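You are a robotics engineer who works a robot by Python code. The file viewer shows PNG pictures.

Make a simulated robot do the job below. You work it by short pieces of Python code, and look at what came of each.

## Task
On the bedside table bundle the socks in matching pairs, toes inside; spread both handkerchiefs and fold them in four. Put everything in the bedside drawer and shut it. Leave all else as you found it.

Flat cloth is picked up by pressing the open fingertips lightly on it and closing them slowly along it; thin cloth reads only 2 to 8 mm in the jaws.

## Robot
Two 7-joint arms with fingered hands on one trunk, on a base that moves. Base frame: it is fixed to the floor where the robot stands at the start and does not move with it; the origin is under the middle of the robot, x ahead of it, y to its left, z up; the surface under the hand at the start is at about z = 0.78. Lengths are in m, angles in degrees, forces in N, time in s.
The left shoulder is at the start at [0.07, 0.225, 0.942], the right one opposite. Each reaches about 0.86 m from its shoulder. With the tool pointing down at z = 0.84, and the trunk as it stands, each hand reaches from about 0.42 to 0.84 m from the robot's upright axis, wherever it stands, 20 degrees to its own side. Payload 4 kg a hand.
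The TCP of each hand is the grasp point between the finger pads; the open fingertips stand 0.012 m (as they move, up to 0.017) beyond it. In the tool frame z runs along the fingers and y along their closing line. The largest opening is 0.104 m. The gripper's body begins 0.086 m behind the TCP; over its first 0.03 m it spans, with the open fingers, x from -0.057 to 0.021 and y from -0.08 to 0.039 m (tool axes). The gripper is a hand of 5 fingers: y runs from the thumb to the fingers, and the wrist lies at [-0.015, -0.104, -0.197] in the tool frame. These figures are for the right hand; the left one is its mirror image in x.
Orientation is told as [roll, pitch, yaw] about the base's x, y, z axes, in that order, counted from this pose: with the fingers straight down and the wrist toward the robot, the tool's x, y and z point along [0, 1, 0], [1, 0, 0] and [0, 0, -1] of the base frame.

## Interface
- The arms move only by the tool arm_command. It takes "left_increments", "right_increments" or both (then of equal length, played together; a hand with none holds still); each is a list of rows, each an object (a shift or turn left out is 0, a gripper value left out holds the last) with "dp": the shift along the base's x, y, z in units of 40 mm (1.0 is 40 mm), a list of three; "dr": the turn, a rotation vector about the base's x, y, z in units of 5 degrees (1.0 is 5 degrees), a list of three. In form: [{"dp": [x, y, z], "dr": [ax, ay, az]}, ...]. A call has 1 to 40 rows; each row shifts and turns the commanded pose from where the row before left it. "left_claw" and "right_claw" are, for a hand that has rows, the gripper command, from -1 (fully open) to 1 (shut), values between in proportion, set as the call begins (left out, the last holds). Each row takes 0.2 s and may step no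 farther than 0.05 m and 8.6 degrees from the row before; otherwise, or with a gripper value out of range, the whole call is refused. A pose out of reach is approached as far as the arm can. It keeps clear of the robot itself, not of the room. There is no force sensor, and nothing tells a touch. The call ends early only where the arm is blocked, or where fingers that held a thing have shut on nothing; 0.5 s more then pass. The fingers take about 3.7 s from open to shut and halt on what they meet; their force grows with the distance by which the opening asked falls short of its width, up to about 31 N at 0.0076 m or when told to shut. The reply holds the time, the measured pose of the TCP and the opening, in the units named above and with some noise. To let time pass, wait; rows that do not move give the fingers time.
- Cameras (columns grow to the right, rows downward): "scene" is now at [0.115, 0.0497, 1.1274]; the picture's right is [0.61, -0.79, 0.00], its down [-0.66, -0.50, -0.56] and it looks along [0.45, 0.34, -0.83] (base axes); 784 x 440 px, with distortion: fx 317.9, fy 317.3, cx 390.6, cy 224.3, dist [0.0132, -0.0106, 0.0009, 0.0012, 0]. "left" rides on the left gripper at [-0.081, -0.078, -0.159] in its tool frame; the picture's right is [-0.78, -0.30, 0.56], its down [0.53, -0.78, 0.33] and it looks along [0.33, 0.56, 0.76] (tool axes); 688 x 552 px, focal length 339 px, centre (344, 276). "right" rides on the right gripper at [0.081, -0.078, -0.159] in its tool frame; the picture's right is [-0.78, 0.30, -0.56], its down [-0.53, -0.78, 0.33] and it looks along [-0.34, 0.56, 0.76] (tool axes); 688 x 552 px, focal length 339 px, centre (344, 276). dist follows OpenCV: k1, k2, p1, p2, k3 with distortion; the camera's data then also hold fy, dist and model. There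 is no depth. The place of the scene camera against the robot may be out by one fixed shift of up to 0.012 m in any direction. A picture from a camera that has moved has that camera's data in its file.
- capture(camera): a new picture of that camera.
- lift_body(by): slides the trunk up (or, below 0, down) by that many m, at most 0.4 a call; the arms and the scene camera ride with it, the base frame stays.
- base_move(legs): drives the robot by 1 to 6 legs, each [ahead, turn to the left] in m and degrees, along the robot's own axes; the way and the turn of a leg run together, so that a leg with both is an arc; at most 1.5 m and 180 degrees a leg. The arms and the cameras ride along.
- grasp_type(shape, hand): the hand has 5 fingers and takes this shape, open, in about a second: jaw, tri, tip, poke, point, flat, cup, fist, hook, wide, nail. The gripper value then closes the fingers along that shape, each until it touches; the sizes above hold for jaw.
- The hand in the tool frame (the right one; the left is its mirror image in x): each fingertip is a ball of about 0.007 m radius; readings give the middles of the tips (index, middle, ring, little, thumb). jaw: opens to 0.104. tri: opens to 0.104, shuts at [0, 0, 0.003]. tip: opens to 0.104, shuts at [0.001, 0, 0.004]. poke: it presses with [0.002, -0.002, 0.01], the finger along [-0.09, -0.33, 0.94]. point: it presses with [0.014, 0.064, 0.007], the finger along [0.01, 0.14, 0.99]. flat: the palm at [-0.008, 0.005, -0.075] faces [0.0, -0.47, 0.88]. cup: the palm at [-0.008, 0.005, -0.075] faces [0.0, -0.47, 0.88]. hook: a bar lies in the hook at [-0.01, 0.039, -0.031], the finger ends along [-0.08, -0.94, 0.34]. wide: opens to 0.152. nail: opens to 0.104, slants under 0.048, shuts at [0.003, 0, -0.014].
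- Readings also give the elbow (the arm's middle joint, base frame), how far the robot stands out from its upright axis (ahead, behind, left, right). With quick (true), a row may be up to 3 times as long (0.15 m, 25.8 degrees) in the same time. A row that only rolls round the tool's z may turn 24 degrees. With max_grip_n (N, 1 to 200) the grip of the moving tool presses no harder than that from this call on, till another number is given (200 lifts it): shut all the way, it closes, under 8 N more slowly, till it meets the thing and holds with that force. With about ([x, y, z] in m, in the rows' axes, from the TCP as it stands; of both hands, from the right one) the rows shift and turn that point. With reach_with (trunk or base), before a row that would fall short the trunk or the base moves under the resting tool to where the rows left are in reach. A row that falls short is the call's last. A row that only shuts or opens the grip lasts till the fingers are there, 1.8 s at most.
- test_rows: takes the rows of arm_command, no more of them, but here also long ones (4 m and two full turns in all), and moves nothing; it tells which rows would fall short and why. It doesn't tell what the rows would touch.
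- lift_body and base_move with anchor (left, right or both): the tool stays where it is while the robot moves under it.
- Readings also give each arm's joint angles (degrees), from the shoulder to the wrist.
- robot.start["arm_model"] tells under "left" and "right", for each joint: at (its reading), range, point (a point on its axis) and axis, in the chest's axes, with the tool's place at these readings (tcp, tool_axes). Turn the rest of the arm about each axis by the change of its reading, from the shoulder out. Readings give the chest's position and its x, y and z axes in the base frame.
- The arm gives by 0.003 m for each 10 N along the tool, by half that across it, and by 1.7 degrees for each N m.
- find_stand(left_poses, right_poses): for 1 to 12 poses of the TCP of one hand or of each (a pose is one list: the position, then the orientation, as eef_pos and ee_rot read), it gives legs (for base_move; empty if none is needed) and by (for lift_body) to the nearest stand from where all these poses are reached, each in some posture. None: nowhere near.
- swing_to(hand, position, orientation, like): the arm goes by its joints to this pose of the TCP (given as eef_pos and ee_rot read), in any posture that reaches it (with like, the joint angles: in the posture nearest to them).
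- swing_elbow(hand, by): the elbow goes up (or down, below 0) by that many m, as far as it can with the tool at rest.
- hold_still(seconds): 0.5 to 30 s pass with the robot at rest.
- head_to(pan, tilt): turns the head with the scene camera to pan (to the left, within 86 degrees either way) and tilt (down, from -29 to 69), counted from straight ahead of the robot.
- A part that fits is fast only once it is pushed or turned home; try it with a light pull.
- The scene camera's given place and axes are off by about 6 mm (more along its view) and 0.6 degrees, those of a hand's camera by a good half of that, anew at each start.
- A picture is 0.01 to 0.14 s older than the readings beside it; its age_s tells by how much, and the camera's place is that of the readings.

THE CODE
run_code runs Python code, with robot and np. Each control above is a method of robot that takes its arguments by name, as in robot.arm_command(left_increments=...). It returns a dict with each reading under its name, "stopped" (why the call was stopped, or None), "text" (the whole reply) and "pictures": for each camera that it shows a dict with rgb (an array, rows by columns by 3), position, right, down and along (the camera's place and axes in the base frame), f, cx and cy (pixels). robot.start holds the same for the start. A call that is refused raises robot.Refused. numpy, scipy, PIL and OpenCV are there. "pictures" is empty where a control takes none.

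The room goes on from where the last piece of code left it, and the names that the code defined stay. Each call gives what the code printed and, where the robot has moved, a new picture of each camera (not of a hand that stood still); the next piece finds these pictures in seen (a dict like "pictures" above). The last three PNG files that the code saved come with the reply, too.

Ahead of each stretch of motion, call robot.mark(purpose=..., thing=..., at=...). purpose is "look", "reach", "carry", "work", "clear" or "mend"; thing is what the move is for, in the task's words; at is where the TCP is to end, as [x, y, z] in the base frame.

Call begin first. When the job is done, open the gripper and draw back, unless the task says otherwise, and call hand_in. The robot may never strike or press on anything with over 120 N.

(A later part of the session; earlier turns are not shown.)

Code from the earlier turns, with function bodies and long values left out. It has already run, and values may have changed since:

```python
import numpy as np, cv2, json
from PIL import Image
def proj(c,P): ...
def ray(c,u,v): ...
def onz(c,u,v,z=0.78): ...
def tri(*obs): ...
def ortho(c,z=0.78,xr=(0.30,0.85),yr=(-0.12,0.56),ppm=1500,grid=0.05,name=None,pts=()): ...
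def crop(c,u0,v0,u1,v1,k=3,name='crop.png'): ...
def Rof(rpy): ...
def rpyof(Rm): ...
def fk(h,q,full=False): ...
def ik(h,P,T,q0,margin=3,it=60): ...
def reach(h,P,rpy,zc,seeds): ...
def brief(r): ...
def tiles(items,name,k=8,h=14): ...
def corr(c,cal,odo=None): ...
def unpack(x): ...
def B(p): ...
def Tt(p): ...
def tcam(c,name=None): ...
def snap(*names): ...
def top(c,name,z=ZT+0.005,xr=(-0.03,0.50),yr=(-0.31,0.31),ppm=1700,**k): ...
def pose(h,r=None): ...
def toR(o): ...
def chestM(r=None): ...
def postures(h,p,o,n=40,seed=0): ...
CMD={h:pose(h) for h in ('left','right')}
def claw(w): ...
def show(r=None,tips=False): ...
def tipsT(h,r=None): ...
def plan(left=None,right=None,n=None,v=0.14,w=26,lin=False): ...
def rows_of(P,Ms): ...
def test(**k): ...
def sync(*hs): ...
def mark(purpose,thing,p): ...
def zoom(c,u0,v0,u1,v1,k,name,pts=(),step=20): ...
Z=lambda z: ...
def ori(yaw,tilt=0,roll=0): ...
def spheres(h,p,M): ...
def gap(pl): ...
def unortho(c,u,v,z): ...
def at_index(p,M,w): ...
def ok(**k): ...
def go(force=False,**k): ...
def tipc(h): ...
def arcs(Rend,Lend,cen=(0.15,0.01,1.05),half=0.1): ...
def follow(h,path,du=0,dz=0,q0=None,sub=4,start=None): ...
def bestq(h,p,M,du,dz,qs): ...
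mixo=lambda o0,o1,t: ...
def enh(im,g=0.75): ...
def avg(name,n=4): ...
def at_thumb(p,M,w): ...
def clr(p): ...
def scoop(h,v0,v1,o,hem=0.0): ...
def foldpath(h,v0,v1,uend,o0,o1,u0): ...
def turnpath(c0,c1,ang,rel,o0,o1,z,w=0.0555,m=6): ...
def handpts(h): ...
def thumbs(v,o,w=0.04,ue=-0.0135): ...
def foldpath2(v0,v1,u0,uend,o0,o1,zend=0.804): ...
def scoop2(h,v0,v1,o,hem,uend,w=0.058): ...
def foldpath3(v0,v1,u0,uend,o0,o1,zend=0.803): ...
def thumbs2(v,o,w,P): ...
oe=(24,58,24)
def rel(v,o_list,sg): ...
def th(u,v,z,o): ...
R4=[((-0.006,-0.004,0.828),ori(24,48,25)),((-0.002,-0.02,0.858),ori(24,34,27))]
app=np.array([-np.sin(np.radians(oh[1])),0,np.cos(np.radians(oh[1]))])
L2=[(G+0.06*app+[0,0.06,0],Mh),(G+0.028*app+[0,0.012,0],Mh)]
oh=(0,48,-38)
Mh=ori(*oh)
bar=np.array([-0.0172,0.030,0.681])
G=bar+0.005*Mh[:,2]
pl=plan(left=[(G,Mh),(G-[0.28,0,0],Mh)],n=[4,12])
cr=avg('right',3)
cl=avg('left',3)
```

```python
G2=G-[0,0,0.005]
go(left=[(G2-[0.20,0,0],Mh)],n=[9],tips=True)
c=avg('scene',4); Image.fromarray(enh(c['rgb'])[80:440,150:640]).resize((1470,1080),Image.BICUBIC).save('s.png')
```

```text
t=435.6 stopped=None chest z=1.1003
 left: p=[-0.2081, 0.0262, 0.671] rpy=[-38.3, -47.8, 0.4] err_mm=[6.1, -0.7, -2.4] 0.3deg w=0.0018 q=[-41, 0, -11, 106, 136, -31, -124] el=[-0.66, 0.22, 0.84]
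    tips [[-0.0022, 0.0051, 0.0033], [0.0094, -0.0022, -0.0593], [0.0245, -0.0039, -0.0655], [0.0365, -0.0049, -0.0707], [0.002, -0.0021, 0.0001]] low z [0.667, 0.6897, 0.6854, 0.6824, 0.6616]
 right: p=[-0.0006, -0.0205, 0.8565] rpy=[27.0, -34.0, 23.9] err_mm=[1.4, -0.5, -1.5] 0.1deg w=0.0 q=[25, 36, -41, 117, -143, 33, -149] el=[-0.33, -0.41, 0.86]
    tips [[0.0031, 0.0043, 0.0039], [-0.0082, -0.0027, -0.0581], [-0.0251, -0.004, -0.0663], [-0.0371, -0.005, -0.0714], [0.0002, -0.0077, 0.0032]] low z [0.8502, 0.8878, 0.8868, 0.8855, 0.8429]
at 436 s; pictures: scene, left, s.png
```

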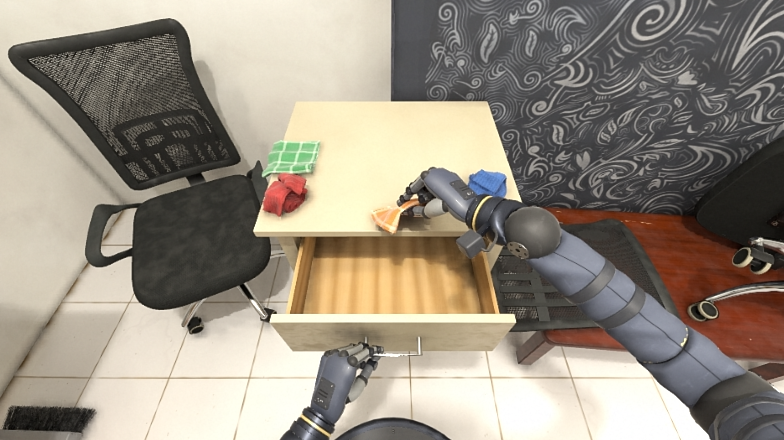

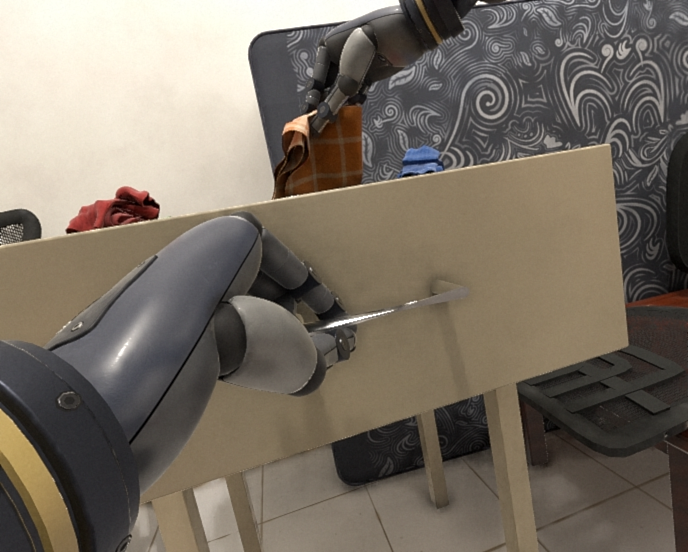

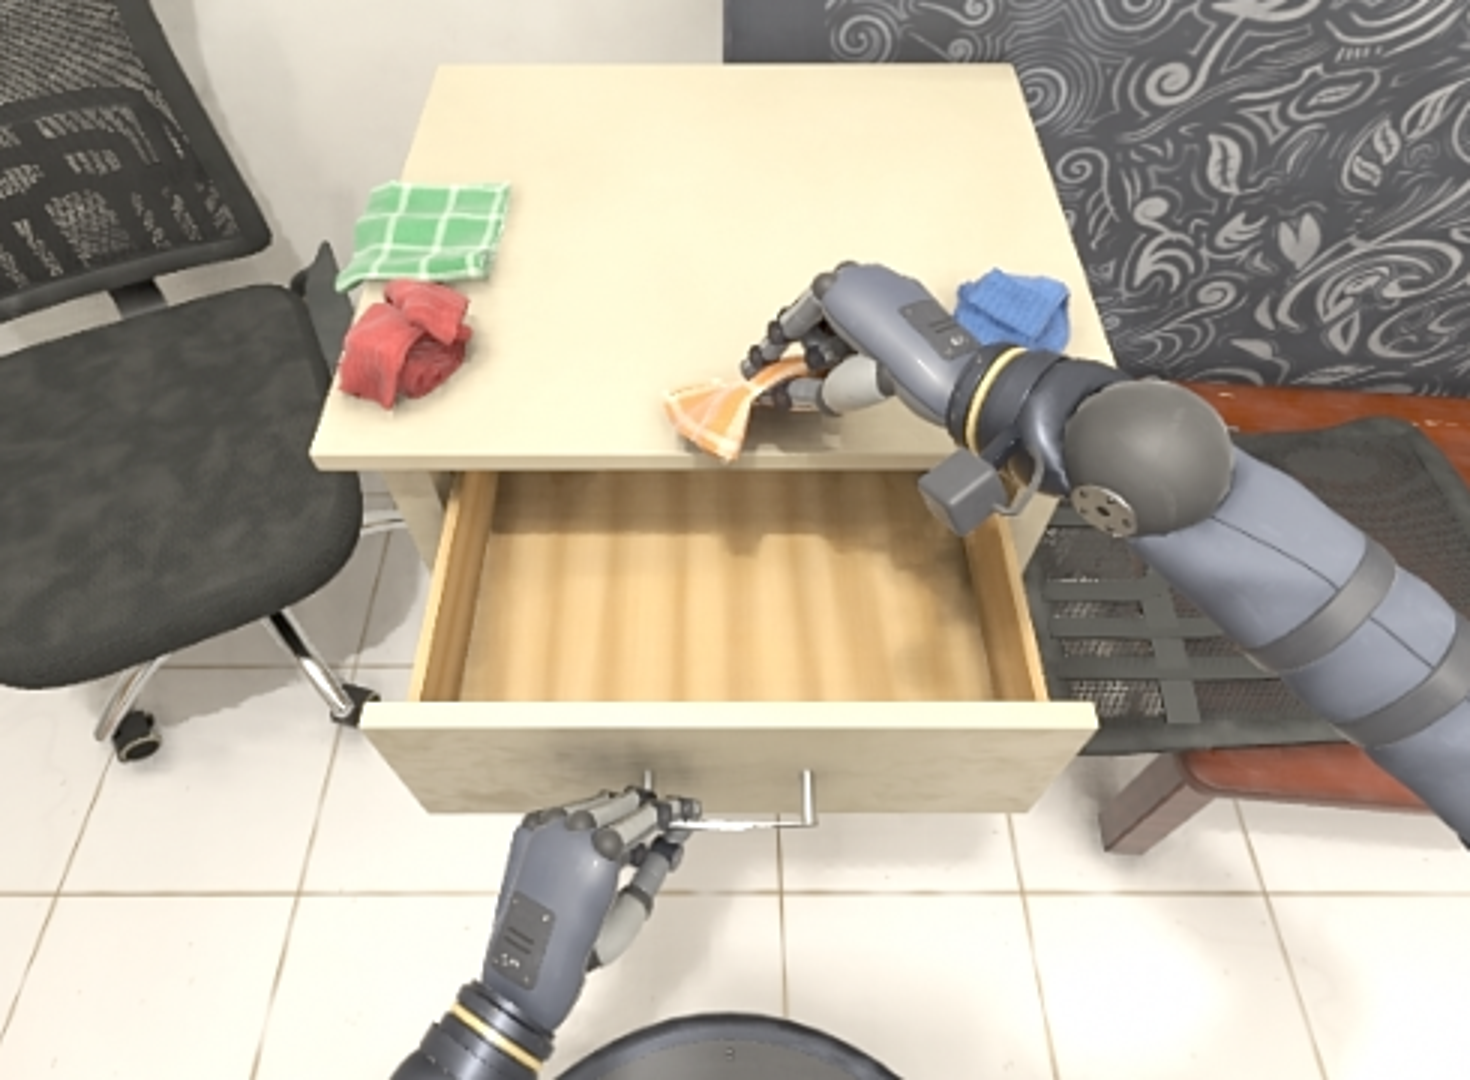

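```python
zoom(c,260,220,400,360,7,'z.png',step=10); zoom(c,420,220,540,360,7,'z2.png',step=10)
for d in (0.26,0.28,0.30,0.32):
    print(d,ok(left=[(G2-[d,0,0],Mh)],n=[8]))
cr=avg('right',3); Image.fromarray(enh(cr['rgb'])).save('r.png')
```

```text
0.26 (True, 'every row is in reach', np.float64(0.202))
0.28 (True, 'every row is in reach', np.float64(0.202))
0.3 (True, 'every row is in reach', np.float64(0.202))
0.32 (True, 'every row is in reach', np.float64(0.202))
at 436 s; pictures: scene, z.png, z2.png, r.png
```

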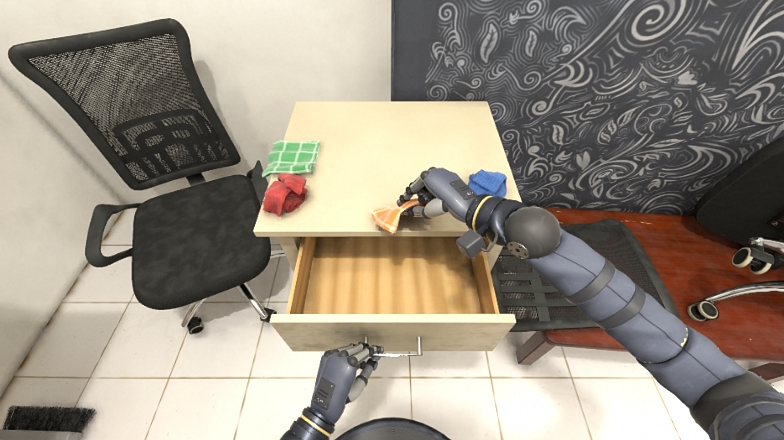

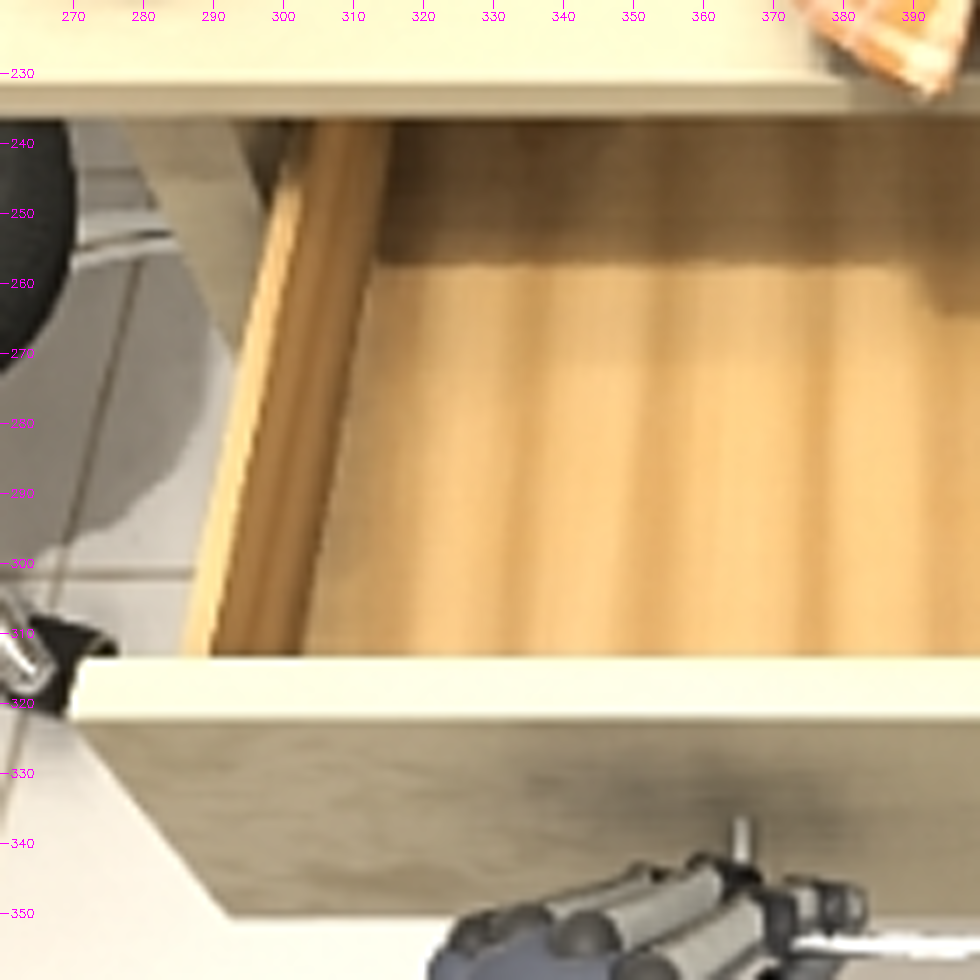

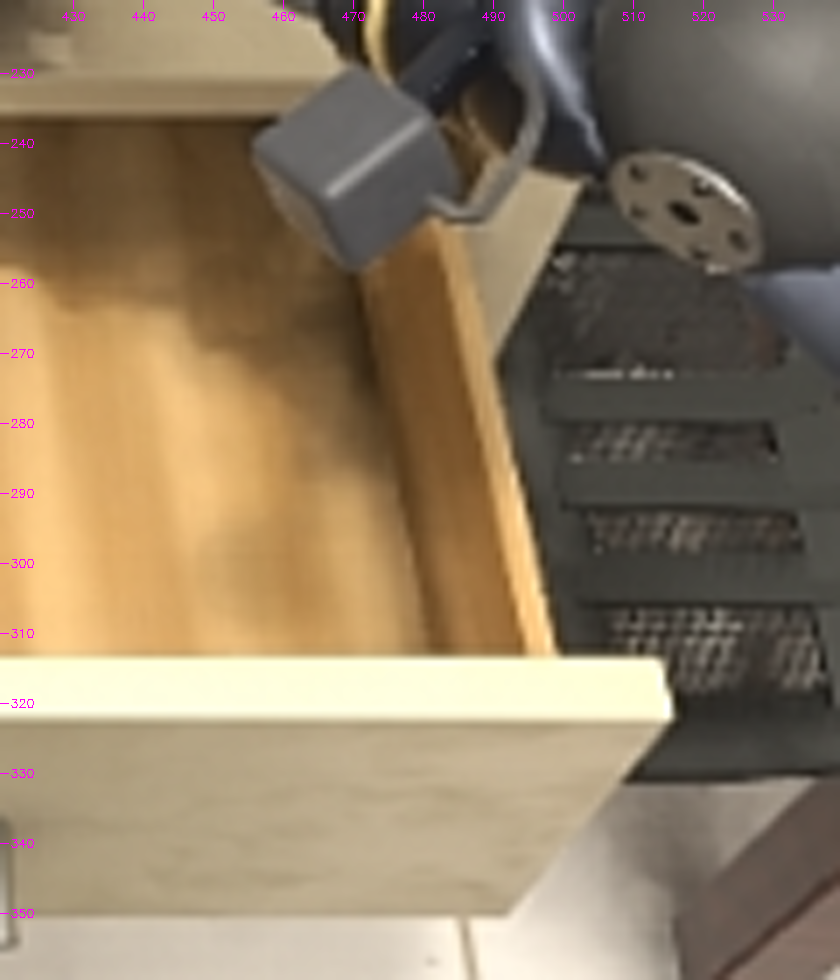

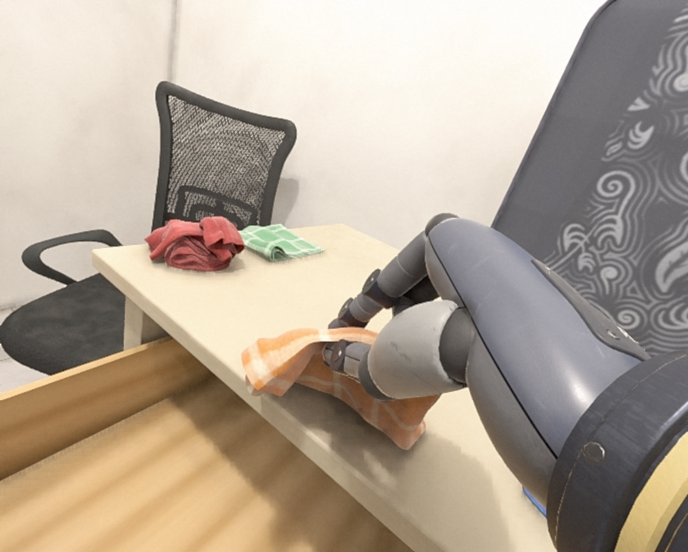

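```python
def line_u(*obs):
    A=[];b=[]
    for o in obs:
        p,d=ray(*o); n=np.array([-d[2],d[1]]); n/=np.linalg.norm(n); A.append(n); b.append(n@p[1:])
    return np.linalg.lstsq(np.array(A),np.array(b),rcond=None)[0].round(4)
zoom(cr,0,320,240,520,5,'z.png',step=10)
print('wall top inner',line_u((c,289.8,312),(c,301.3,250),(cr,2,401),(cr,150,347)))
print('floor',line_u((c,302.7,312),(c,312.8,260),(cr,2,477),(cr,150,409)))
def onu(c,x,y,u): p,d=ray(c,x,y); return (p+d*(u-p[0])/d[0]).round(4)
print('panel', onz(c,269.5,322,0.759), onz(c,515.5,322,0.759), onz(c,271,313.5,0.759), onu(c,292.5,350.5,-0.18), onu(c,492,350.3,-0.18), onz(c,419.5,354,0.681))
print(c['position'])
```

```text
wall top inner [0.1997 0.6976]
floor [0.1966 0.612 ]
panel [-0.1808211  0.2099184  0.759    ] [-0.18119126 -0.20997011  0.759     ] [-0.16576635  0.21080403  0.759     ] [-0.18    0.2106  0.5933] [-0.18   -0.2122  0.5932] [-0.2120628  -0.05010377  0.681     ]
[-0.38206028  0.0055438   1.29163613]
at 436 s; pictures: z.png
```

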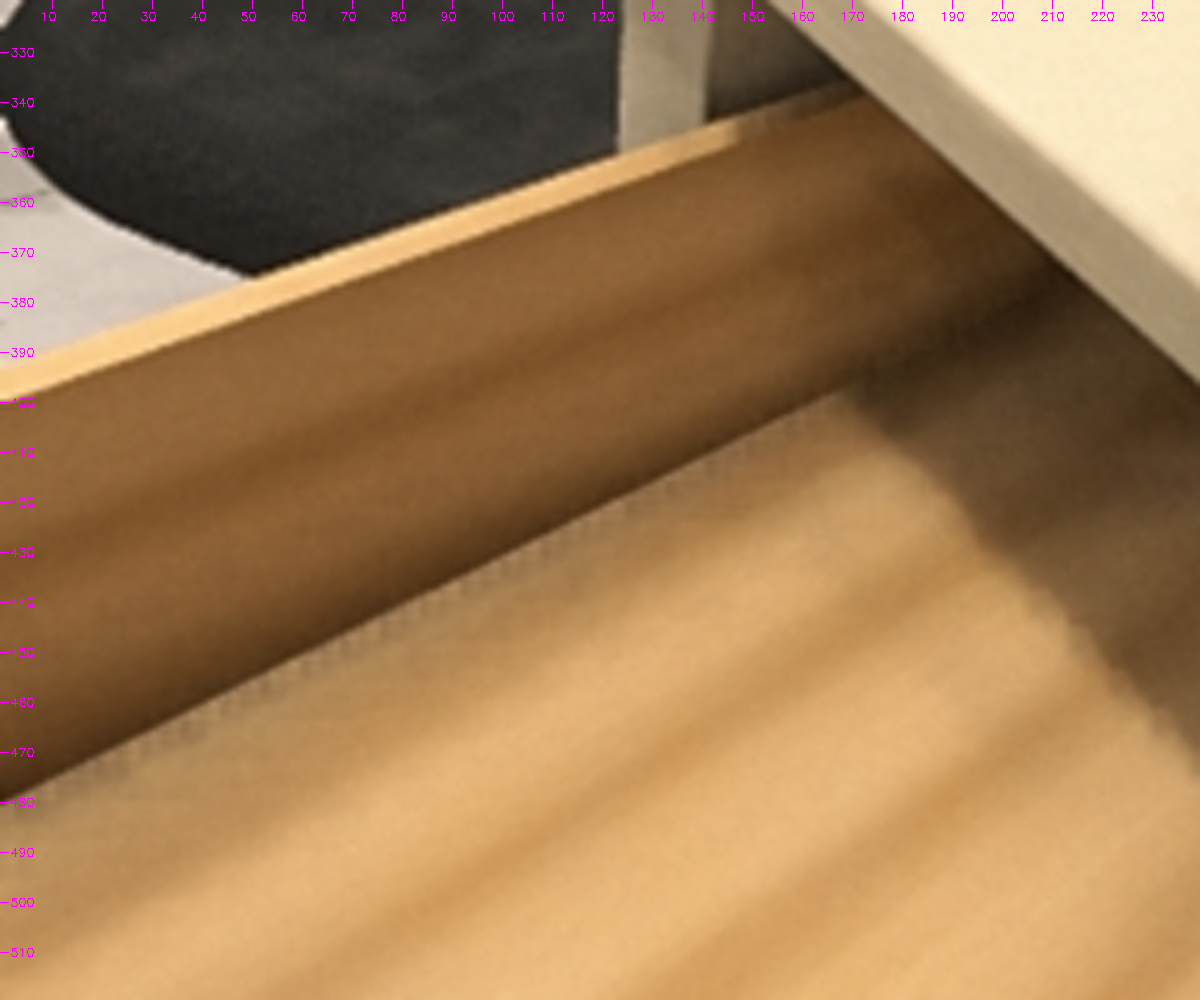

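```python
print('wall top inner',line_u((c,289.8,312),(c,301.3,250),(cr,0,399.5),(cr,147,348.5)))
print('floor',line_u((c,302.7,312),(c,312.8,260),(cr,0,479.5),(cr,170,396.5)))
def onv(c,x,y,v): p,d=ray(c,x,y); return (p+d*(v-p[1])/d[1]).round(4)
for v in (0.195,0.198,0.2):
    print(v,'top',onv(cr,0,399.5,v),onv(cr,147,348.5,v),'floor',onv(cr,0,479.5,v),onv(cr,170,396.5,v))
for z in (0.70,0.705): print('top',z,onz(c,289.8,312,z),onz(c,495,312,z),onz(c,301.3,250,z),onz(c,483,255,z))
for z in (0.605,0.612): print('floor',z,onz(c,302.7,312,z),onz(c,481.3,312,z),onz(c,312.8,260,z),onz(c,471,262,z))
```

```text
wall top inner [0.1994 0.6987]
floor [0.1961 0.6138]
0.195 top [-0.097   0.195   0.7031] [0.0147 0.195  0.7023] floor [-0.1038  0.195   0.6157] [0.0473 0.195  0.6145]
0.198 top [-0.0964  0.198   0.7004] [0.0165 0.198  0.6996] floor [-0.1033  0.198   0.6121] [0.0494 0.198  0.6109]
0.2 top [-0.096   0.2     0.6985] [0.0177 0.2    0.6977] floor [-0.103   0.2     0.6096] [0.0508 0.2    0.6084]
top 0.7 [-0.13891487  0.19792649  0.7       ] [-0.13924485 -0.19909968  0.7       ] [0.00390011 0.1999625  0.7       ] [-0.00933359 -0.1996012   0.7       ]
top 0.705 [-0.14096973  0.19630064  0.705     ] [-0.14129692 -0.19737021  0.705     ] [6.38300094e-04 1.98319444e-01 7.05000000e-01] [-0.01248356 -0.19786749  0.705     ]
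floor 0.605 [-0.09996147  0.19989104  0.605     ] [-0.10029774 -0.20122945  0.605     ] [0.03592716 0.19729786 0.605     ] [ 0.0298836  -0.19884913  0.605     ]
floor 0.612 [-0.10283737  0.19790974  0.612     ] [-0.10317021 -0.19912147  0.612     ] [0.03166594 0.195343   0.612     ] [ 0.02568399 -0.19676542  0.612     ]
at 436 s; pictures: none, as the robot has not moved
```

```python
try:
    for d in (0.245,0.275,0.30):
        go(left=[(G2-[d,0,0],Mh)],n=[3],lin=True)
        e=pose('left')[0]-CMD['left'][0]
        if e[0]>0.0095: print('resistance'); break
except RuntimeError as e: print(e)
```

```text
t=436.7 stopped=None chest z=1.1008
 left: p=[-0.2535, 0.026, 0.6711] rpy=[-38.2, -47.8, 0.4] err_mm=[5.8, -1.0, -2.3] 0.3deg w=0.0018 q=[-48, -2, -10, 107, 138, -36, -128] el=[-0.69, 0.21, 0.86]
 right: p=[-0.0006, -0.0202, 0.8572] rpy=[27.0, -34.1, 23.9] err_mm=[1.4, -0.2, -0.8] 0.2deg w=0.0 q=[25, 36, -41, 117, -143, 33, -149] el=[-0.33, -0.41, 0.86]
t=437.7 stopped=None chest z=1.1012
 left: p=[-0.2838, 0.026, 0.6711] rpy=[-38.2, -47.8, 0.3] err_mm=[5.5, -0.9, -2.3] 0.3deg w=0.0018 q=[-52, -1, -11, 107, 142, -39, -134] el=[-0.7, 0.22, 0.88]
 right: p=[-0.0006, -0.0201, 0.8572] rpy=[27.0, -34.1, 23.9] err_mm=[1.4, -0.1, -0.8] 0.2deg w=0.0 q=[25, 36, -41, 116, -143, 33, -149] el=[-0.33, -0.41, 0.86]
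t=438.7 stopped=None chest z=1.1012
 left: p=[-0.3081, 0.026, 0.671] rpy=[-38.2, -47.9, 0.3] err_mm=[6.2, -1.0, -2.4] 0.2deg w=0.0018 q=[-55, -2, -10, 106, 142, -42, -136] el=[-0.71, 0.21, 0.9]
 right: p=[-0.0006, -0.0202, 0.8572] rpy=[27.0, -34.1, 23.9] err_mm=[1.4, -0.2, -0.8] 0.2deg w=0.0 q=[25, 36, -41, 116, -143, 33, -149] el=[-0.33, -0.41, 0.86]
at 439 s; pictures: scene, left
```

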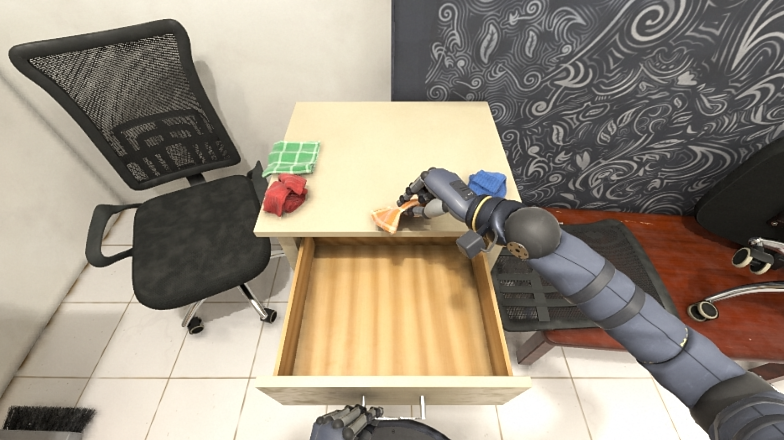

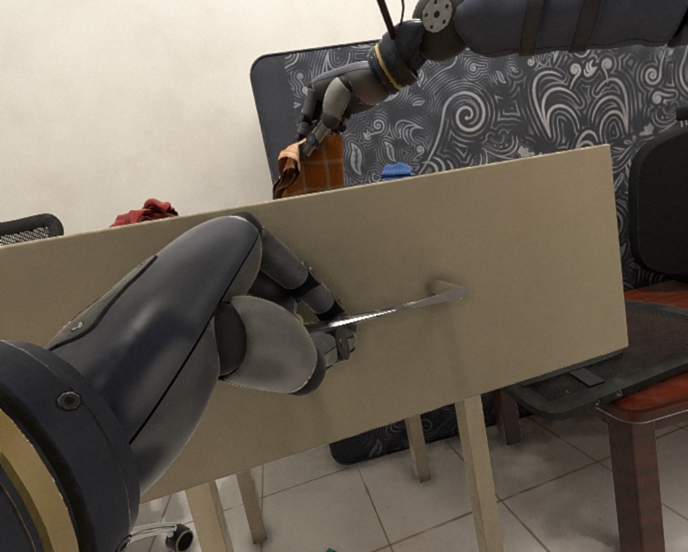

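```python
c=avg('scene',4)
print(onz(c,257,387,0.759),onz(c,530,387,0.759),onz(c,390,376.5,0.759))
ZF=0.611; UP=-0.266
def boxes():
    return {'slab':((-0.004,-0.277,0.762),(0.47,0.277,0.78)),'panel':((UP-0.016,-0.21,0.593),(UP,0.21,0.759)),
     'wl':((UP,0.198,0.6),(0.1,0.207,0.70)),'wr':((UP,-0.207,0.6),(0.1,-0.198,0.70)),'floor':((UP,-0.2,0.6),(0.1,0.2,ZF)),
     'legl':((0.012,0.212,0),(0.052,0.255,0.762)),'legr':((0.012,-0.255,0),(0.052,-0.212,0.762)),'sidel':((0.02,0.225,0.59),(0.45,0.25,0.762)),'sider':((0.02,-0.25,0.59),(0.45,-0.225,0.762))}
def hmodel(h,w,shape='tip'):
    a=w/2
    S={'itip':(0,a+0.007,0.004,.007),'idip':(0.001,a*.85+.017,-.012,.009),'ipip':(0.003,a*.55+.032,-.035,.01),'imcp':(0.008,.028,-.085,.013),
       'ttip':(0,-a-.008,.003,.008),'tip_':(0,-a*.85-.018,-.017,.011),'tmcp':(0,-a*.5-.034,-.05,.014),'then':(0,-a*.2-.046,-.085,.022),'cmc':(0,-.06,-.11,.02),
       'palm':(-.017,-.01,-.11,.038),'p2':(-.015,-.05,-.135,.038),'p3':(-.015,-.075,-.16,.04),'wrist':(-.015,-.104,-.197,.05),'cam':(.085,-.085,-.168,.028),'cable':(.07,-.115,-.2,.015),
       'mmcp':(-.011,.028,-.088,.013),'rmcp':(-.028,.025,-.088,.013),'lmcp':(-.045,.02,-.088,.013),'lside':(-.045,-.01,-.11,.014)}
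    if shape=='tip': S.update({'mpip':(-.011,.035,-.04,.01),'rpip':(-.028,.03,-.045,.01),'lpip':(-.045,.025,-.055,.01),'mdip':(-.01,0,-.03,.009),'rdip':(-.026,-.002,-.038,.009),'ldip':(-.039,-.004,-.045,.009)})
    else: S.update({'mtip':(-.011,a+.007,.004,.007),'rtip':(-.028,a+.008,0,.007),'ltip':(-.043,a+.008,-.016,.007),'mpip':(-.011,a*.55+.034,-.035,.01),'rpip':(-.028,a*.55+.032,-.038,.01),'lpip':(-.046,a*.55+.026,-.05,.01)})
    A=np.array(list(S.values())); 
    if h=='left': A[:,0]*=-1
    return list(S),A
def hclear(h,p,M,w,shape='tip',el=None,skip=(),extra={}):
    N,A=hmodel(h,w,shape); P=p+A[:,:3]@M.T; r=A[:,3]
    if el is not None:
        wr=P[N.index('wrist')]; F=np.array([wr+(np.array(el)-wr)*t for t in np.linspace(.15,1,8)]); P=np.vstack([P,F]); r=np.r_[r,[.048]*8]; N=N+['fore']*8
    best=(9,)
    for k,(lo,hi) in {**boxes(),**extra}.items():
        if k in skip: continue
        d=np.linalg.norm(np.maximum(np.maximum(np.array(lo)-P,P-np.array(hi)),0),axis=1)-r; i=d.argmin()
        if d[i]<best[0]: best=(round(float(d[i]),3),N[i],k)
    return best
def check(h,path,n,w,shape='tip',skip=('floor',),extra={},verbose=True):
    P,Ms=plan(**{h:path},n=n)[h]; F=follow(h,list(zip(P[1:],Ms[1:])),sub=1); out=[]
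    for i,(p,M,f) in enumerate(zip(P[1:],Ms[1:],F)):
        out.append(hclear(h,p,M,w if np.ndim(w)==0 else w[i],shape,f[2],skip,extra))
        if verbose: print(i,p.round(3),out[-1],int(f[0]),f[1],f[2])
    return min(out),all(f[0] for f in F)
d=ori(*oe).T@[1,0,0]; print('cloth dir',np.degrees(np.arctan2(d[0],d[2])))
R5=[((-0.03,-0.06,0.885),ori(24,26,26)),((-0.07,-0.11,0.84),ori(24,22,24)),((-0.066,-0.118,0.742),ori(26,20,20))]
R6=[((-0.115,-0.12,0.688),ori(28,10,16)),((-0.152,-0.12,0.632),ori(30,2,12))]
print(check('right',R5+R6,[4,4,5,4,4],0.0))
```

```text
[-0.28121356  0.20613732  0.759     ] [-0.28162653 -0.20728838  0.759     ] [-0.26708356  0.00471928  0.759     ]
cloth dir -51.69965472920666
0 [-0.006 -0.026  0.865] (0.071, 'ttip', 'slab') 1 [26, 37, -41, 118, -142, 35, -148] [-0.33, -0.42, 0.86]
1 [-0.013 -0.036  0.874] (0.081, 'ttip', 'slab') 1 [27, 39, -40, 121, -139, 39, -147] [-0.32, -0.42, 0.87]
2 [-0.021 -0.048  0.882] (0.09, 'ttip', 'slab') 1 [28, 41, -39, 123, -137, 42, -145] [-0.32, -0.44, 0.88]
3 [-0.03  -0.06   0.885] (0.096, 'ttip', 'slab') 1 [28, 44, -38, 125, -135, 44, -144] [-0.33, -0.45, 0.89]
4 [-0.041 -0.074  0.881] (0.096, 'ttip', 'slab') 1 [26, 47, -37, 127, -133, 44, -144] [-0.34, -0.46, 0.9]
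5 [-0.054 -0.089  0.87 ] (0.092, 'itip', 'slab') 1 [23, 51, -36, 129, -133, 42, -144] [-0.36, -0.48, 0.91]
6 [-0.065 -0.103  0.855] (0.085, 'itip', 'slab') 1 [20, 54, -35, 130, -133, 40, -144] [-0.37, -0.49, 0.91]
7 [-0.07 -0.11  0.84] (0.077, 'itip', 'slab') 1 [17, 55, -35, 129, -133, 38, -145] [-0.38, -0.49, 0.92]
8 [-0.07  -0.113  0.823] (0.066, 'itip', 'slab') 1 [16, 55, -36, 128, -134, 36, -146] [-0.39, -0.49, 0.91]
9 [-0.069 -0.115  0.803] (0.055, 'itip', 'slab') 1 [15, 54, -38, 126, -135, 34, -148] [-0.39, -0.49, 0.91]
10 [-0.067 -0.116  0.781] (0.04, 'lpip', 'slab') 1 [14, 54, -39, 123, -137, 32, -150] [-0.39, -0.49, 0.9]
11 [-0.066 -0.117  0.76 ] (0.024, 'lpip', 'slab') 1 [13, 53, -40, 120, -138, 30, -152] [-0.4, -0.48, 0.9]
12 [-0.066 -0.118  0.742] (0.016, 'lpip', 'slab') 1 [13, 52, -42, 118, -139, 29, -153] [-0.4, -0.48, 0.89]
13 [-0.072 -0.119  0.727] (0.02, 'lpip', 'slab') 1 [12, 51, -42, 118, -140, 30, -153] [-0.4, -0.48, 0.89]
14 [-0.085 -0.119  0.714] (0.032, 'lpip', 'slab') 1 [11, 51, -43, 118, -142, 32, -153] [-0.4, -0.47, 0.89]
15 [-0.101 -0.12   0.701] (0.033, 'ldip', 'wr') 1 [9, 51, -43, 119, -144, 36, -152] [-0.41, -0.47, 0.89]
16 [-0.115 -0.12   0.688] (0.026, 'ldip', 'wr') 1 [8, 50, -44, 120, -145, 38, -151] [-0.41, -0.47, 0.88]
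17 [-0.127 -0.12   0.672] (0.022, 'ldip', 'wr') 1 [8, 49, -45, 119, -147, 40, -151] [-0.41, -0.47, 0.88]
18 [-0.139 -0.12   0.653] (0.023, 'ldip', 'wr') 1 [7, 48, -46, 118, -150, 42, -151] [-0.42, -0.46, 0.87]
19 [-0.148 -0.12   0.638] (0.016, 'palm', 'wr') 1 [6, 47, -47, 118, -151, 43, -152] [-0.42, -0.46, 0.87]
20 [-0.152 -0.12   0.632] (0.013, 'palm', 'wr') 1 [6, 47, -48, 117, -152, 44, -152] [-0.42, -0.46, 0.87]
((0.013, 'palm', 'wr'), True)
at 439 s; pictures: none, as the robot has not moved
```

```python
R5=[((-0.03,0.01,0.885),ori(22,28,32)),((-0.068,0.10,0.85),ori(22,22,38)),((-0.064,0.122,0.745),ori(24,18,37))]
R6=[((-0.108,0.119,0.69),ori(28,10,34)),((-0.146,0.114,0.632),ori(30,3,30))]
print(check('right',R5+R6,[3,5,5,4,4],0.0))
print(ok(right=R5+R6,n=[3,5,5,4,4]))
zoom(c,230,120,340,230,9,'z.png',step=10)
cr=avg('right',3); zoom(cr,0,200,340,340,4,'z2.png')
```

```text
0 [-0.009 -0.014  0.867] (0.073, 'ttip', 'slab') 1 [26, 35, -41, 119, -143, 36, -147] [-0.32, -0.41, 0.86]
1 [-0.02  -0.003  0.879] (0.087, 'ttip', 'slab') 1 [27, 33, -40, 121, -143, 42, -144] [-0.32, -0.4, 0.85]
2 [-0.03   0.01   0.885] (0.096, 'ttip', 'slab') 1 [27, 31, -40, 122, -144, 46, -141] [-0.31, -0.39, 0.85]
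3 [-0.039  0.026  0.883] (0.098, 'ttip', 'slab') 1 [27, 29, -41, 122, -145, 48, -140] [-0.31, -0.37, 0.84]
4 [-0.049  0.047  0.878] (0.092, 'fore', 'panel') 1 [26, 25, -43, 122, -148, 49, -138] [-0.31, -0.36, 0.83]
5 [-0.059  0.069  0.87 ] (0.079, 'fore', 'panel') 1 [25, 22, -44, 121, -150, 50, -137] [-0.31, -0.34, 0.83]
6 [-0.065  0.088  0.86 ] (0.061, 'fore', 'panel') 1 [25, 19, -46, 120, -152, 50, -137] [-0.31, -0.32, 0.82]
7 [-0.068  0.1    0.85 ] (0.054, 'fore', 'panel') 1 [24, 18, -47, 118, -152, 49, -137] [-0.31, -0.31, 0.82]
8 [-0.068  0.107  0.835] (0.043, 'fore', 'panel') 1 [24, 17, -48, 115, -153, 48, -137] [-0.32, -0.31, 0.81]
9 [-0.067  0.113  0.813] (0.038, 'fore', 'panel') 1 [23, 17, -49, 112, -153, 45, -138] [-0.32, -0.31, 0.81]
10 [-0.065  0.118  0.789] (0.027, 'lpip', 'slab') 1 [22, 16, -50, 109, -153, 42, -140] [-0.32, -0.31, 0.81]
11 [-0.064  0.121  0.765] (0.008, 'lpip', 'slab') 1 [22, 16, -52, 105, -152, 39, -141] [-0.33, -0.3, 0.81]
12 [-0.064  0.122  0.745] (0.005, 'lpip', 'slab') 1 [22, 16, -53, 102, -151, 37, -142] [-0.33, -0.3, 0.81]
13 [-0.069  0.122  0.73 ] (0.009, 'lmcp', 'slab') 1 [22, 16, -54, 101, -150, 37, -143] [-0.33, -0.3, 0.81]
14 [-0.081  0.121  0.716] (0.013, 'fore', 'panel') 1 [21, 16, -55, 101, -150, 38, -143] [-0.33, -0.31, 0.81]
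15 [-0.095  0.12   0.703] (0.005, 'fore', 'panel') 1 [20, 17, -56, 101, -150, 39, -143] [-0.33, -0.31, 0.8]
16 [-0.108  0.119  0.69 ] (0.002, 'fore', 'panel') 1 [20, 17, -57, 101, -151, 41, -143] [-0.34, -0.31, 0.8]
17 [-0.12   0.118  0.673] (-0.001, 'fore', 'panel') 1 [19, 17, -58, 100, -152, 42, -143] [-0.34, -0.31, 0.8]
18 [-0.132  0.116  0.654] (-0.005, 'fore', 'panel') 1 [18, 16, -59, 99, -153, 43, -143] [-0.35, -0.3, 0.8]
19 [-0.142  0.115  0.638] (-0.01, 'fore', 'panel') 1 [17, 16, -59, 98, -154, 43, -143] [-0.35, -0.3, 0.8]
20 [-0.146  0.114  0.632] (-0.012, 'fore', 'panel') 1 [17, 16, -60, 98, -154, 44, -143] [-0.35, -0.3, 0.8]
((-0.012, 'fore', 'panel'), True)
(True, 'every row is in reach', np.float64(0.067))
at 439 s; pictures: scene, z.png, z2.png
```

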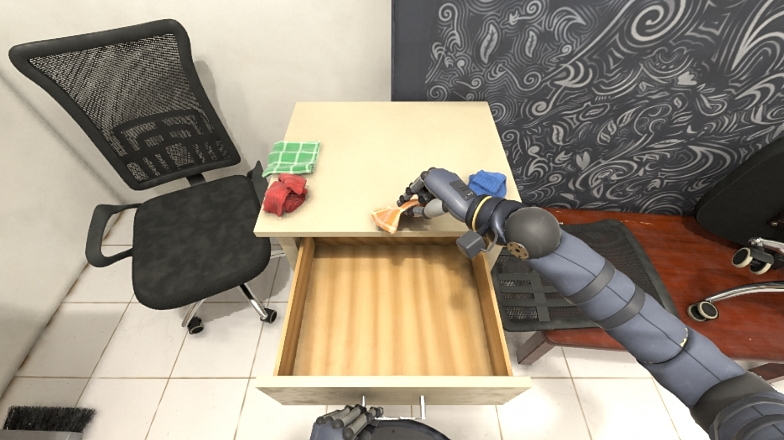

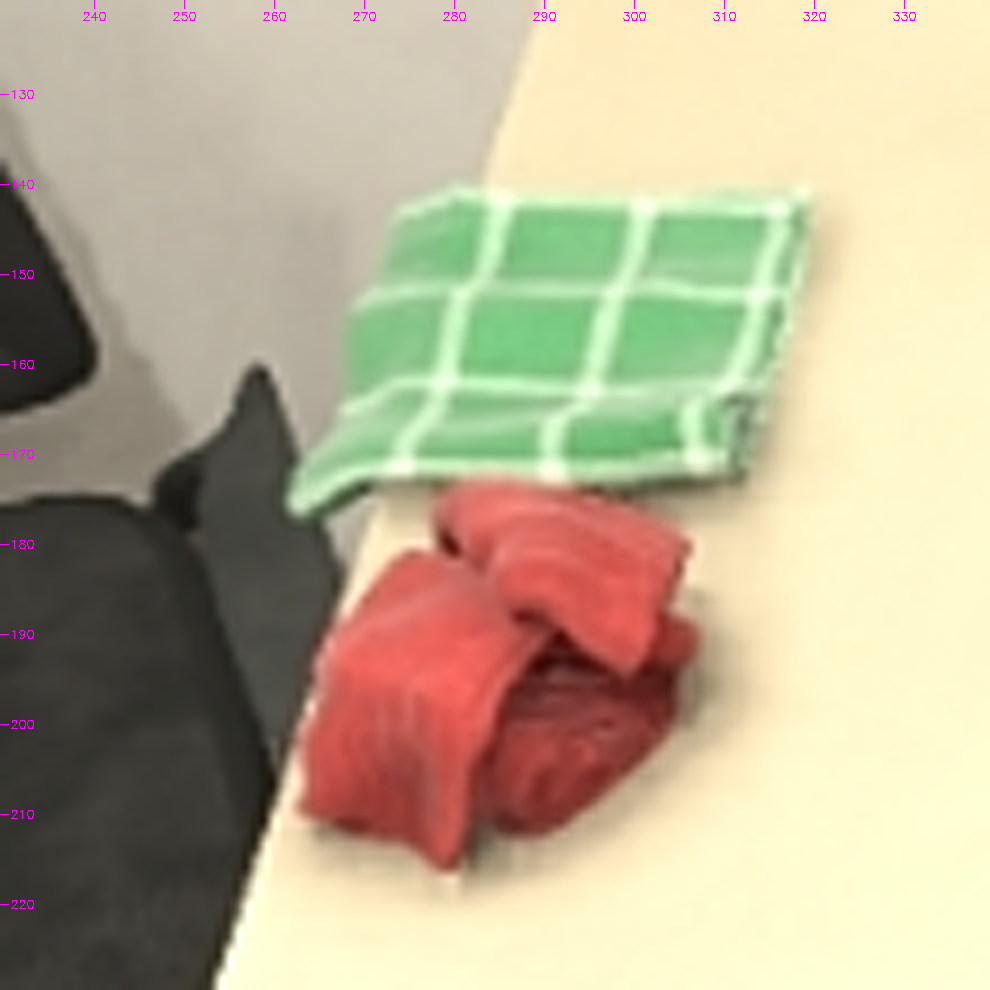

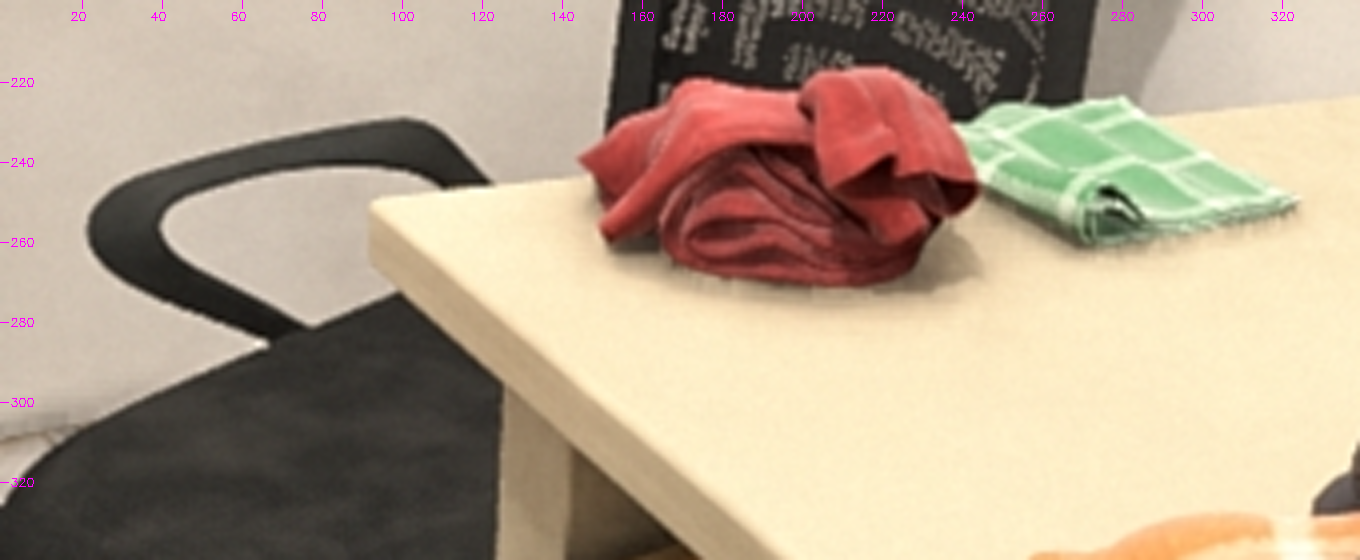

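```python
for o_end,v0 in (((30,3,22),-0.108),((28,6,25),-0.10),((34,8,22),-0.105),((36,12,22),-0.105)):
    R5=[((-0.03,-0.05,0.888),ori(22,28,32)),((-0.072,v0+0.008,0.85),ori(20,22,36)),((-0.070,v0+0.004,0.745),ori(22,18,34))]
    R6=[((-0.112,v0+0.002,0.69),ori(*((np.array(o_end)+[22,18,34])/2))),((-0.152,v0,0.633),ori(*o_end))]
    print(o_end,check('right',R5+R6,[3,4,5,4,4],0.0,verbose=o_end==(34,8,22)), ok(right=R5+R6,n=[3,4,5,4,4]))
    M=ori(*o_end); print('  end',hclear('right',R6[-1][0]+np.zeros(3),M,0.04,skip=('floor','wr')),hclear('right',R6[-1][0]+np.zeros(3),M,0.04,skip=('floor',)),hclear('right',R6[-1][0]+np.zeros(3),M,0.04,skip=('wr','panel')))
```

```text
(30, 3, 22) ((0.005, 'palm', 'wr'), True) (True, 'every row is in reach', np.float64(0.171))
  end (0.031, 'wrist', 'panel') (0.005, 'palm', 'wr') (0.01, 'ttip', 'floor')
(28, 6, 25) ((0.003, 'lside', 'wr'), True) (True, 'every row is in reach', np.float64(0.169))
  end (0.021, 'wrist', 'panel') (0.003, 'lside', 'wr') (0.008, 'ttip', 'floor')
0 [-0.008 -0.027  0.868] (0.074, 'ttip', 'slab') 1 [26, 37, -40, 119, -140, 35, -148] [-0.33, -0.42, 0.86]
1 [-0.019 -0.038  0.881] (0.089, 'ttip', 'slab') 1 [27, 40, -39, 122, -136, 37, -146] [-0.33, -0.43, 0.88]
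2 [-0.03  -0.05   0.888] (0.099, 'ttip', 'slab') 1 [26, 44, -38, 124, -132, 38, -144] [-0.33, -0.45, 0.89]
3 [-0.042 -0.063  0.884] (0.1, 'ttip', 'slab') 1 [25, 47, -37, 125, -130, 37, -144] [-0.35, -0.46, 0.89]
4 [-0.056 -0.078  0.875] (0.099, 'itip', 'slab') 1 [22, 51, -36, 127, -127, 35, -144] [-0.36, -0.48, 0.9]
5 [-0.067 -0.091  0.863] (0.094, 'itip', 'slab') 1 [19, 54, -35, 127, -125, 32, -145] [-0.38, -0.49, 0.91]
6 [-0.072 -0.097  0.85 ] (0.086, 'itip', 'slab') 1 [17, 56, -36, 127, -123, 30, -146] [-0.39, -0.49, 0.92]
7 [-0.072 -0.098  0.833] (0.074, 'itip', 'slab') 1 [16, 55, -37, 125, -122, 29, -148] [-0.39, -0.49, 0.92]
8 [-0.071 -0.099  0.812] (0.054, 'lpip', 'slab') 1 [16, 55, -39, 122, -122, 27, -151] [-0.39, -0.49, 0.91]
9 [-0.071 -0.1    0.788] (0.033, 'lpip', 'slab') 1 [16, 54, -42, 119, -121, 25, -154] [-0.39, -0.49, 0.91]
10 [-0.07  -0.1    0.764] (0.017, 'lpip', 'slab') 1 [16, 53, -44, 116, -119, 23, -157] [-0.39, -0.48, 0.9]
11 [-0.07  -0.101  0.745] (0.014, 'lpip', 'slab') 1 [16, 53, -46, 114, -119, 22, -160] [-0.39, -0.48, 0.9]
12 [-0.075 -0.102  0.73 ] (0.018, 'lpip', 'slab') 1 [16, 52, -47, 113, -118, 22, -161] [-0.39, -0.48, 0.9]
13 [-0.086 -0.102  0.716] (0.029, 'lmcp', 'slab') 1 [15, 52, -48, 113, -120, 23, -162] [-0.39, -0.48, 0.9]
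14 [-0.1   -0.103  0.703] (0.038, 'ldip', 'wr') 1 [14, 53, -49, 113, -122, 24, -162] [-0.39, -0.48, 0.9]
15 [-0.112 -0.103  0.69 ] (0.034, 'ldip', 'wr') 1 [13, 52, -50, 113, -124, 24, -162] [-0.4, -0.48, 0.9]
16 [-0.124 -0.104  0.673] (0.028, 'palm', 'wr') 1 [12, 52, -51, 113, -126, 25, -163] [-0.4, -0.48, 0.89]
17 [-0.137 -0.104  0.655] (0.015, 'palm', 'wr') 1 [11, 51, -52, 112, -128, 26, -164] [-0.4, -0.47, 0.89]
18 [-0.148 -0.105  0.639] (0.007, 'palm', 'wr') 1 [11, 51, -53, 112, -130, 27, -165] [-0.41, -0.47, 0.89]
19 [-0.152 -0.105  0.633] (0.004, 'palm', 'wr') 1 [10, 50, -53, 111, -131, 27, -165] [-0.41, -0.47, 0.88]
(34, 8, 22) ((0.004, 'palm', 'wr'), True) (True, 'every row is in reach', np.float64(0.174))
  end (0.022, 'cam', 'panel') (0.004, 'palm', 'wr') (0.007, 'ttip', 'floor')
(36, 12, 22) ((0.0, 'palm', 'wr'), True) (True, 'every row is in reach', np.float64(0.178))
  end (0.012, 'cam', 'panel') (0.0, 'palm', 'wr') (0.005, 'ttip', 'floor')
at 439 s; pictures: scene
```

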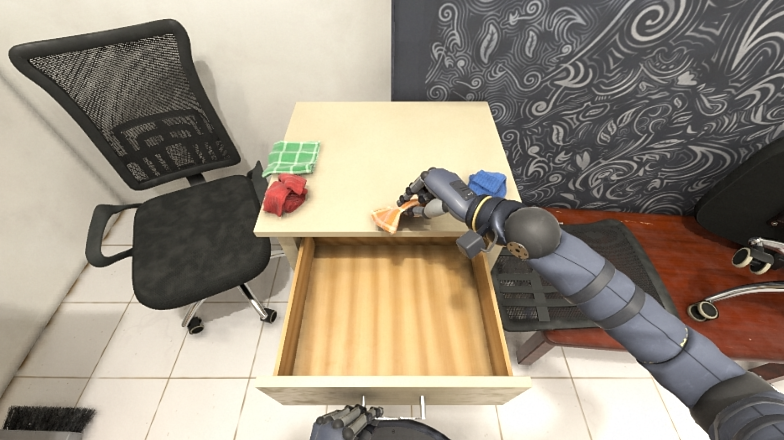

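```python
o_end=(30,4,22); v0=-0.104
R5=[((-0.03,-0.05,0.888),ori(22,28,32)),((-0.072,v0+0.008,0.85),ori(20,22,36)),((-0.070,v0+0.004,0.748),ori(22,18,34))]
Gd=G-[0.2945,0,0]
La=[(Gd,Mh),(Gd+0.03*app+[0,0.012,0],Mh)]
Lb=[((-0.335,0.17,0.765),ori(-8,42,-34)),((-0.20,0.30,0.83),ori(-22,40,-20)),((0.03,0.36,0.82),ori(-38,46,-6))]
print(check('left',La+Lb,[5,3,6,6,8],0.03))
print(ok(left=La+Lb,n=[5,3,6,6,8]))
```

```text
0 [-0.313  0.027  0.674] (0.007, 'itip', 'panel') 1 [-56, -2, -10, 107, 142, -43, -136] [-0.72, 0.21, 0.9]
1 [-0.312  0.027  0.674] (0.006, 'itip', 'panel') 1 [-56, -1, -10, 107, 142, -43, -136] [-0.72, 0.21, 0.9]
2 [-0.31   0.027  0.675] (0.004, 'itip', 'panel') 1 [-56, -1, -10, 107, 142, -42, -135] [-0.72, 0.21, 0.9]
3 [-0.309  0.027  0.677] (0.003, 'itip', 'panel') 1 [-56, -1, -10, 108, 142, -42, -135] [-0.72, 0.21, 0.9]
4 [-0.309  0.027  0.678] (0.003, 'itip', 'panel') 1 [-56, -1, -10, 108, 142, -42, -135] [-0.72, 0.21, 0.9]
5 [-0.314  0.029  0.683] (0.008, 'itip', 'panel') 1 [-57, -1, -10, 109, 142, -42, -135] [-0.72, 0.22, 0.91]
6 [-0.325  0.033  0.69 ] (0.019, 'itip', 'panel') 1 [-60, -1, -10, 110, 143, -43, -136] [-0.73, 0.22, 0.92]
7 [-0.331  0.039  0.698] (0.025, 'itip', 'panel') 1 [-62, 0, -9, 112, 143, -43, -135] [-0.73, 0.22, 0.93]
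8 [-0.332  0.05   0.707] (0.026, 'itip', 'panel') 1 [-63, 2, -9, 115, 144, -42, -134] [-0.74, 0.24, 0.93]
9 [-0.333  0.069  0.718] (0.027, 'itip', 'panel') 0 [-63, 15, -14, 118, 161, -36, -146] [-0.73, 0.31, 0.94]
10 [-0.334  0.093  0.73 ] (0.027, 'itip', 'panel') 0 [-63, 20, -10, 119, 161, -38, -139] [-0.72, 0.34, 0.94]
11 [-0.335  0.119  0.742] (0.028, 'itip', 'panel') 0 [-63, 35, -14, 122, 161, -33, -152] [-0.69, 0.41, 0.96]
12 [-0.335  0.146  0.754] (0.029, 'itip', 'panel') 0 [-63, 28, -2, 120, 161, -40, -128] [-0.7, 0.38, 0.95]
13 [-0.335  0.17   0.765] (0.032, 'itip', 'panel') 1 [-61, -16, 31, 130, 113, -70, -84] [-0.73, 0.14, 0.93]
14 [-0.328  0.193  0.777] (0.035, 'itip', 'panel') 1 [-60, -12, 34, 131, 114, -69, -81] [-0.73, 0.17, 0.93]
15 [-0.311  0.218  0.792] (0.039, 'itip', 'panel') 1 [-57, -7, 38, 133, 115, -67, -75] [-0.72, 0.2, 0.91]
16 [-0.286  0.243  0.806] (0.042, 'ttip', 'panel') 1 [-54, 0, 41, 133, 114, -65, -69] [-0.71, 0.24, 0.89]
17 [-0.257  0.266  0.818] (0.065, 'ttip', 'panel') 1 [-49, 7, 43, 133, 113, -62, -63] [-0.69, 0.28, 0.88]
18 [-0.227  0.285  0.827] (0.089, 'ttip', 'panel') 1 [-45, 13, 43, 131, 111, -61, -58] [-0.67, 0.31, 0.87]
19 [-0.2   0.3   0.83] (0.113, 'ttip', 'panel') 1 [-40, 19, 42, 128, 109, -60, -55] [-0.64, 0.34, 0.86]
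20 [-0.171  0.311  0.83 ] (0.136, 'ttip', 'panel') 1 [-35, 23, 40, 124, 108, -59, -54] [-0.61, 0.37, 0.85]
21 [-0.136  0.322  0.828] (0.128, 'itip', 'slab') 1 [-29, 28, 36, 119, 107, -58, -54] [-0.58, 0.39, 0.84]
22 [-0.098  0.332  0.827] (0.1, 'itip', 'slab') 1 [-22, 31, 32, 112, 107, -58, -56] [-0.54, 0.4, 0.84]
23 [-0.06   0.341  0.825] (0.081, 'itip', 'slab') 1 [-14, 33, 28, 105, 107, -59, -59] [-0.5, 0.41, 0.83]
24 [-0.025  0.349  0.823] (0.076, 'itip', 'slab') 1 [-7, 35, 24, 98, 107, -60, -62] [-0.46, 0.42, 0.83]
25 [0.003 0.355 0.822] (0.079, 'itip', 'slab') 1 [-1, 35, 20, 91, 108, -61, -66] [-0.43, 0.42, 0.84]
26 [0.023 0.359 0.82 ] (0.081, 'itip', 'slab') 1 [4, 35, 18, 87, 108, -62, -69] [-0.41, 0.42, 0.84]
27 [0.03 0.36 0.82] (0.082, 'itip', 'slab') 1 [6, 35, 18, 85, 108, -62, -70] [-0.41, 0.42, 0.84]
((0.003, 'itip', 'panel'), False)
(False, 'left hand would fall short: row 12, 13, 14, 15 (row 12: joint 1, 5 at its end (1 is at the shoulder); short by 0.018 m and 1.0 degrees; another posture of the arm reaches the last pose; with reach_with the robot looks for a place from which the rows are in reach)', np.float64(0.258))
at 439 s; pictures: scene
```

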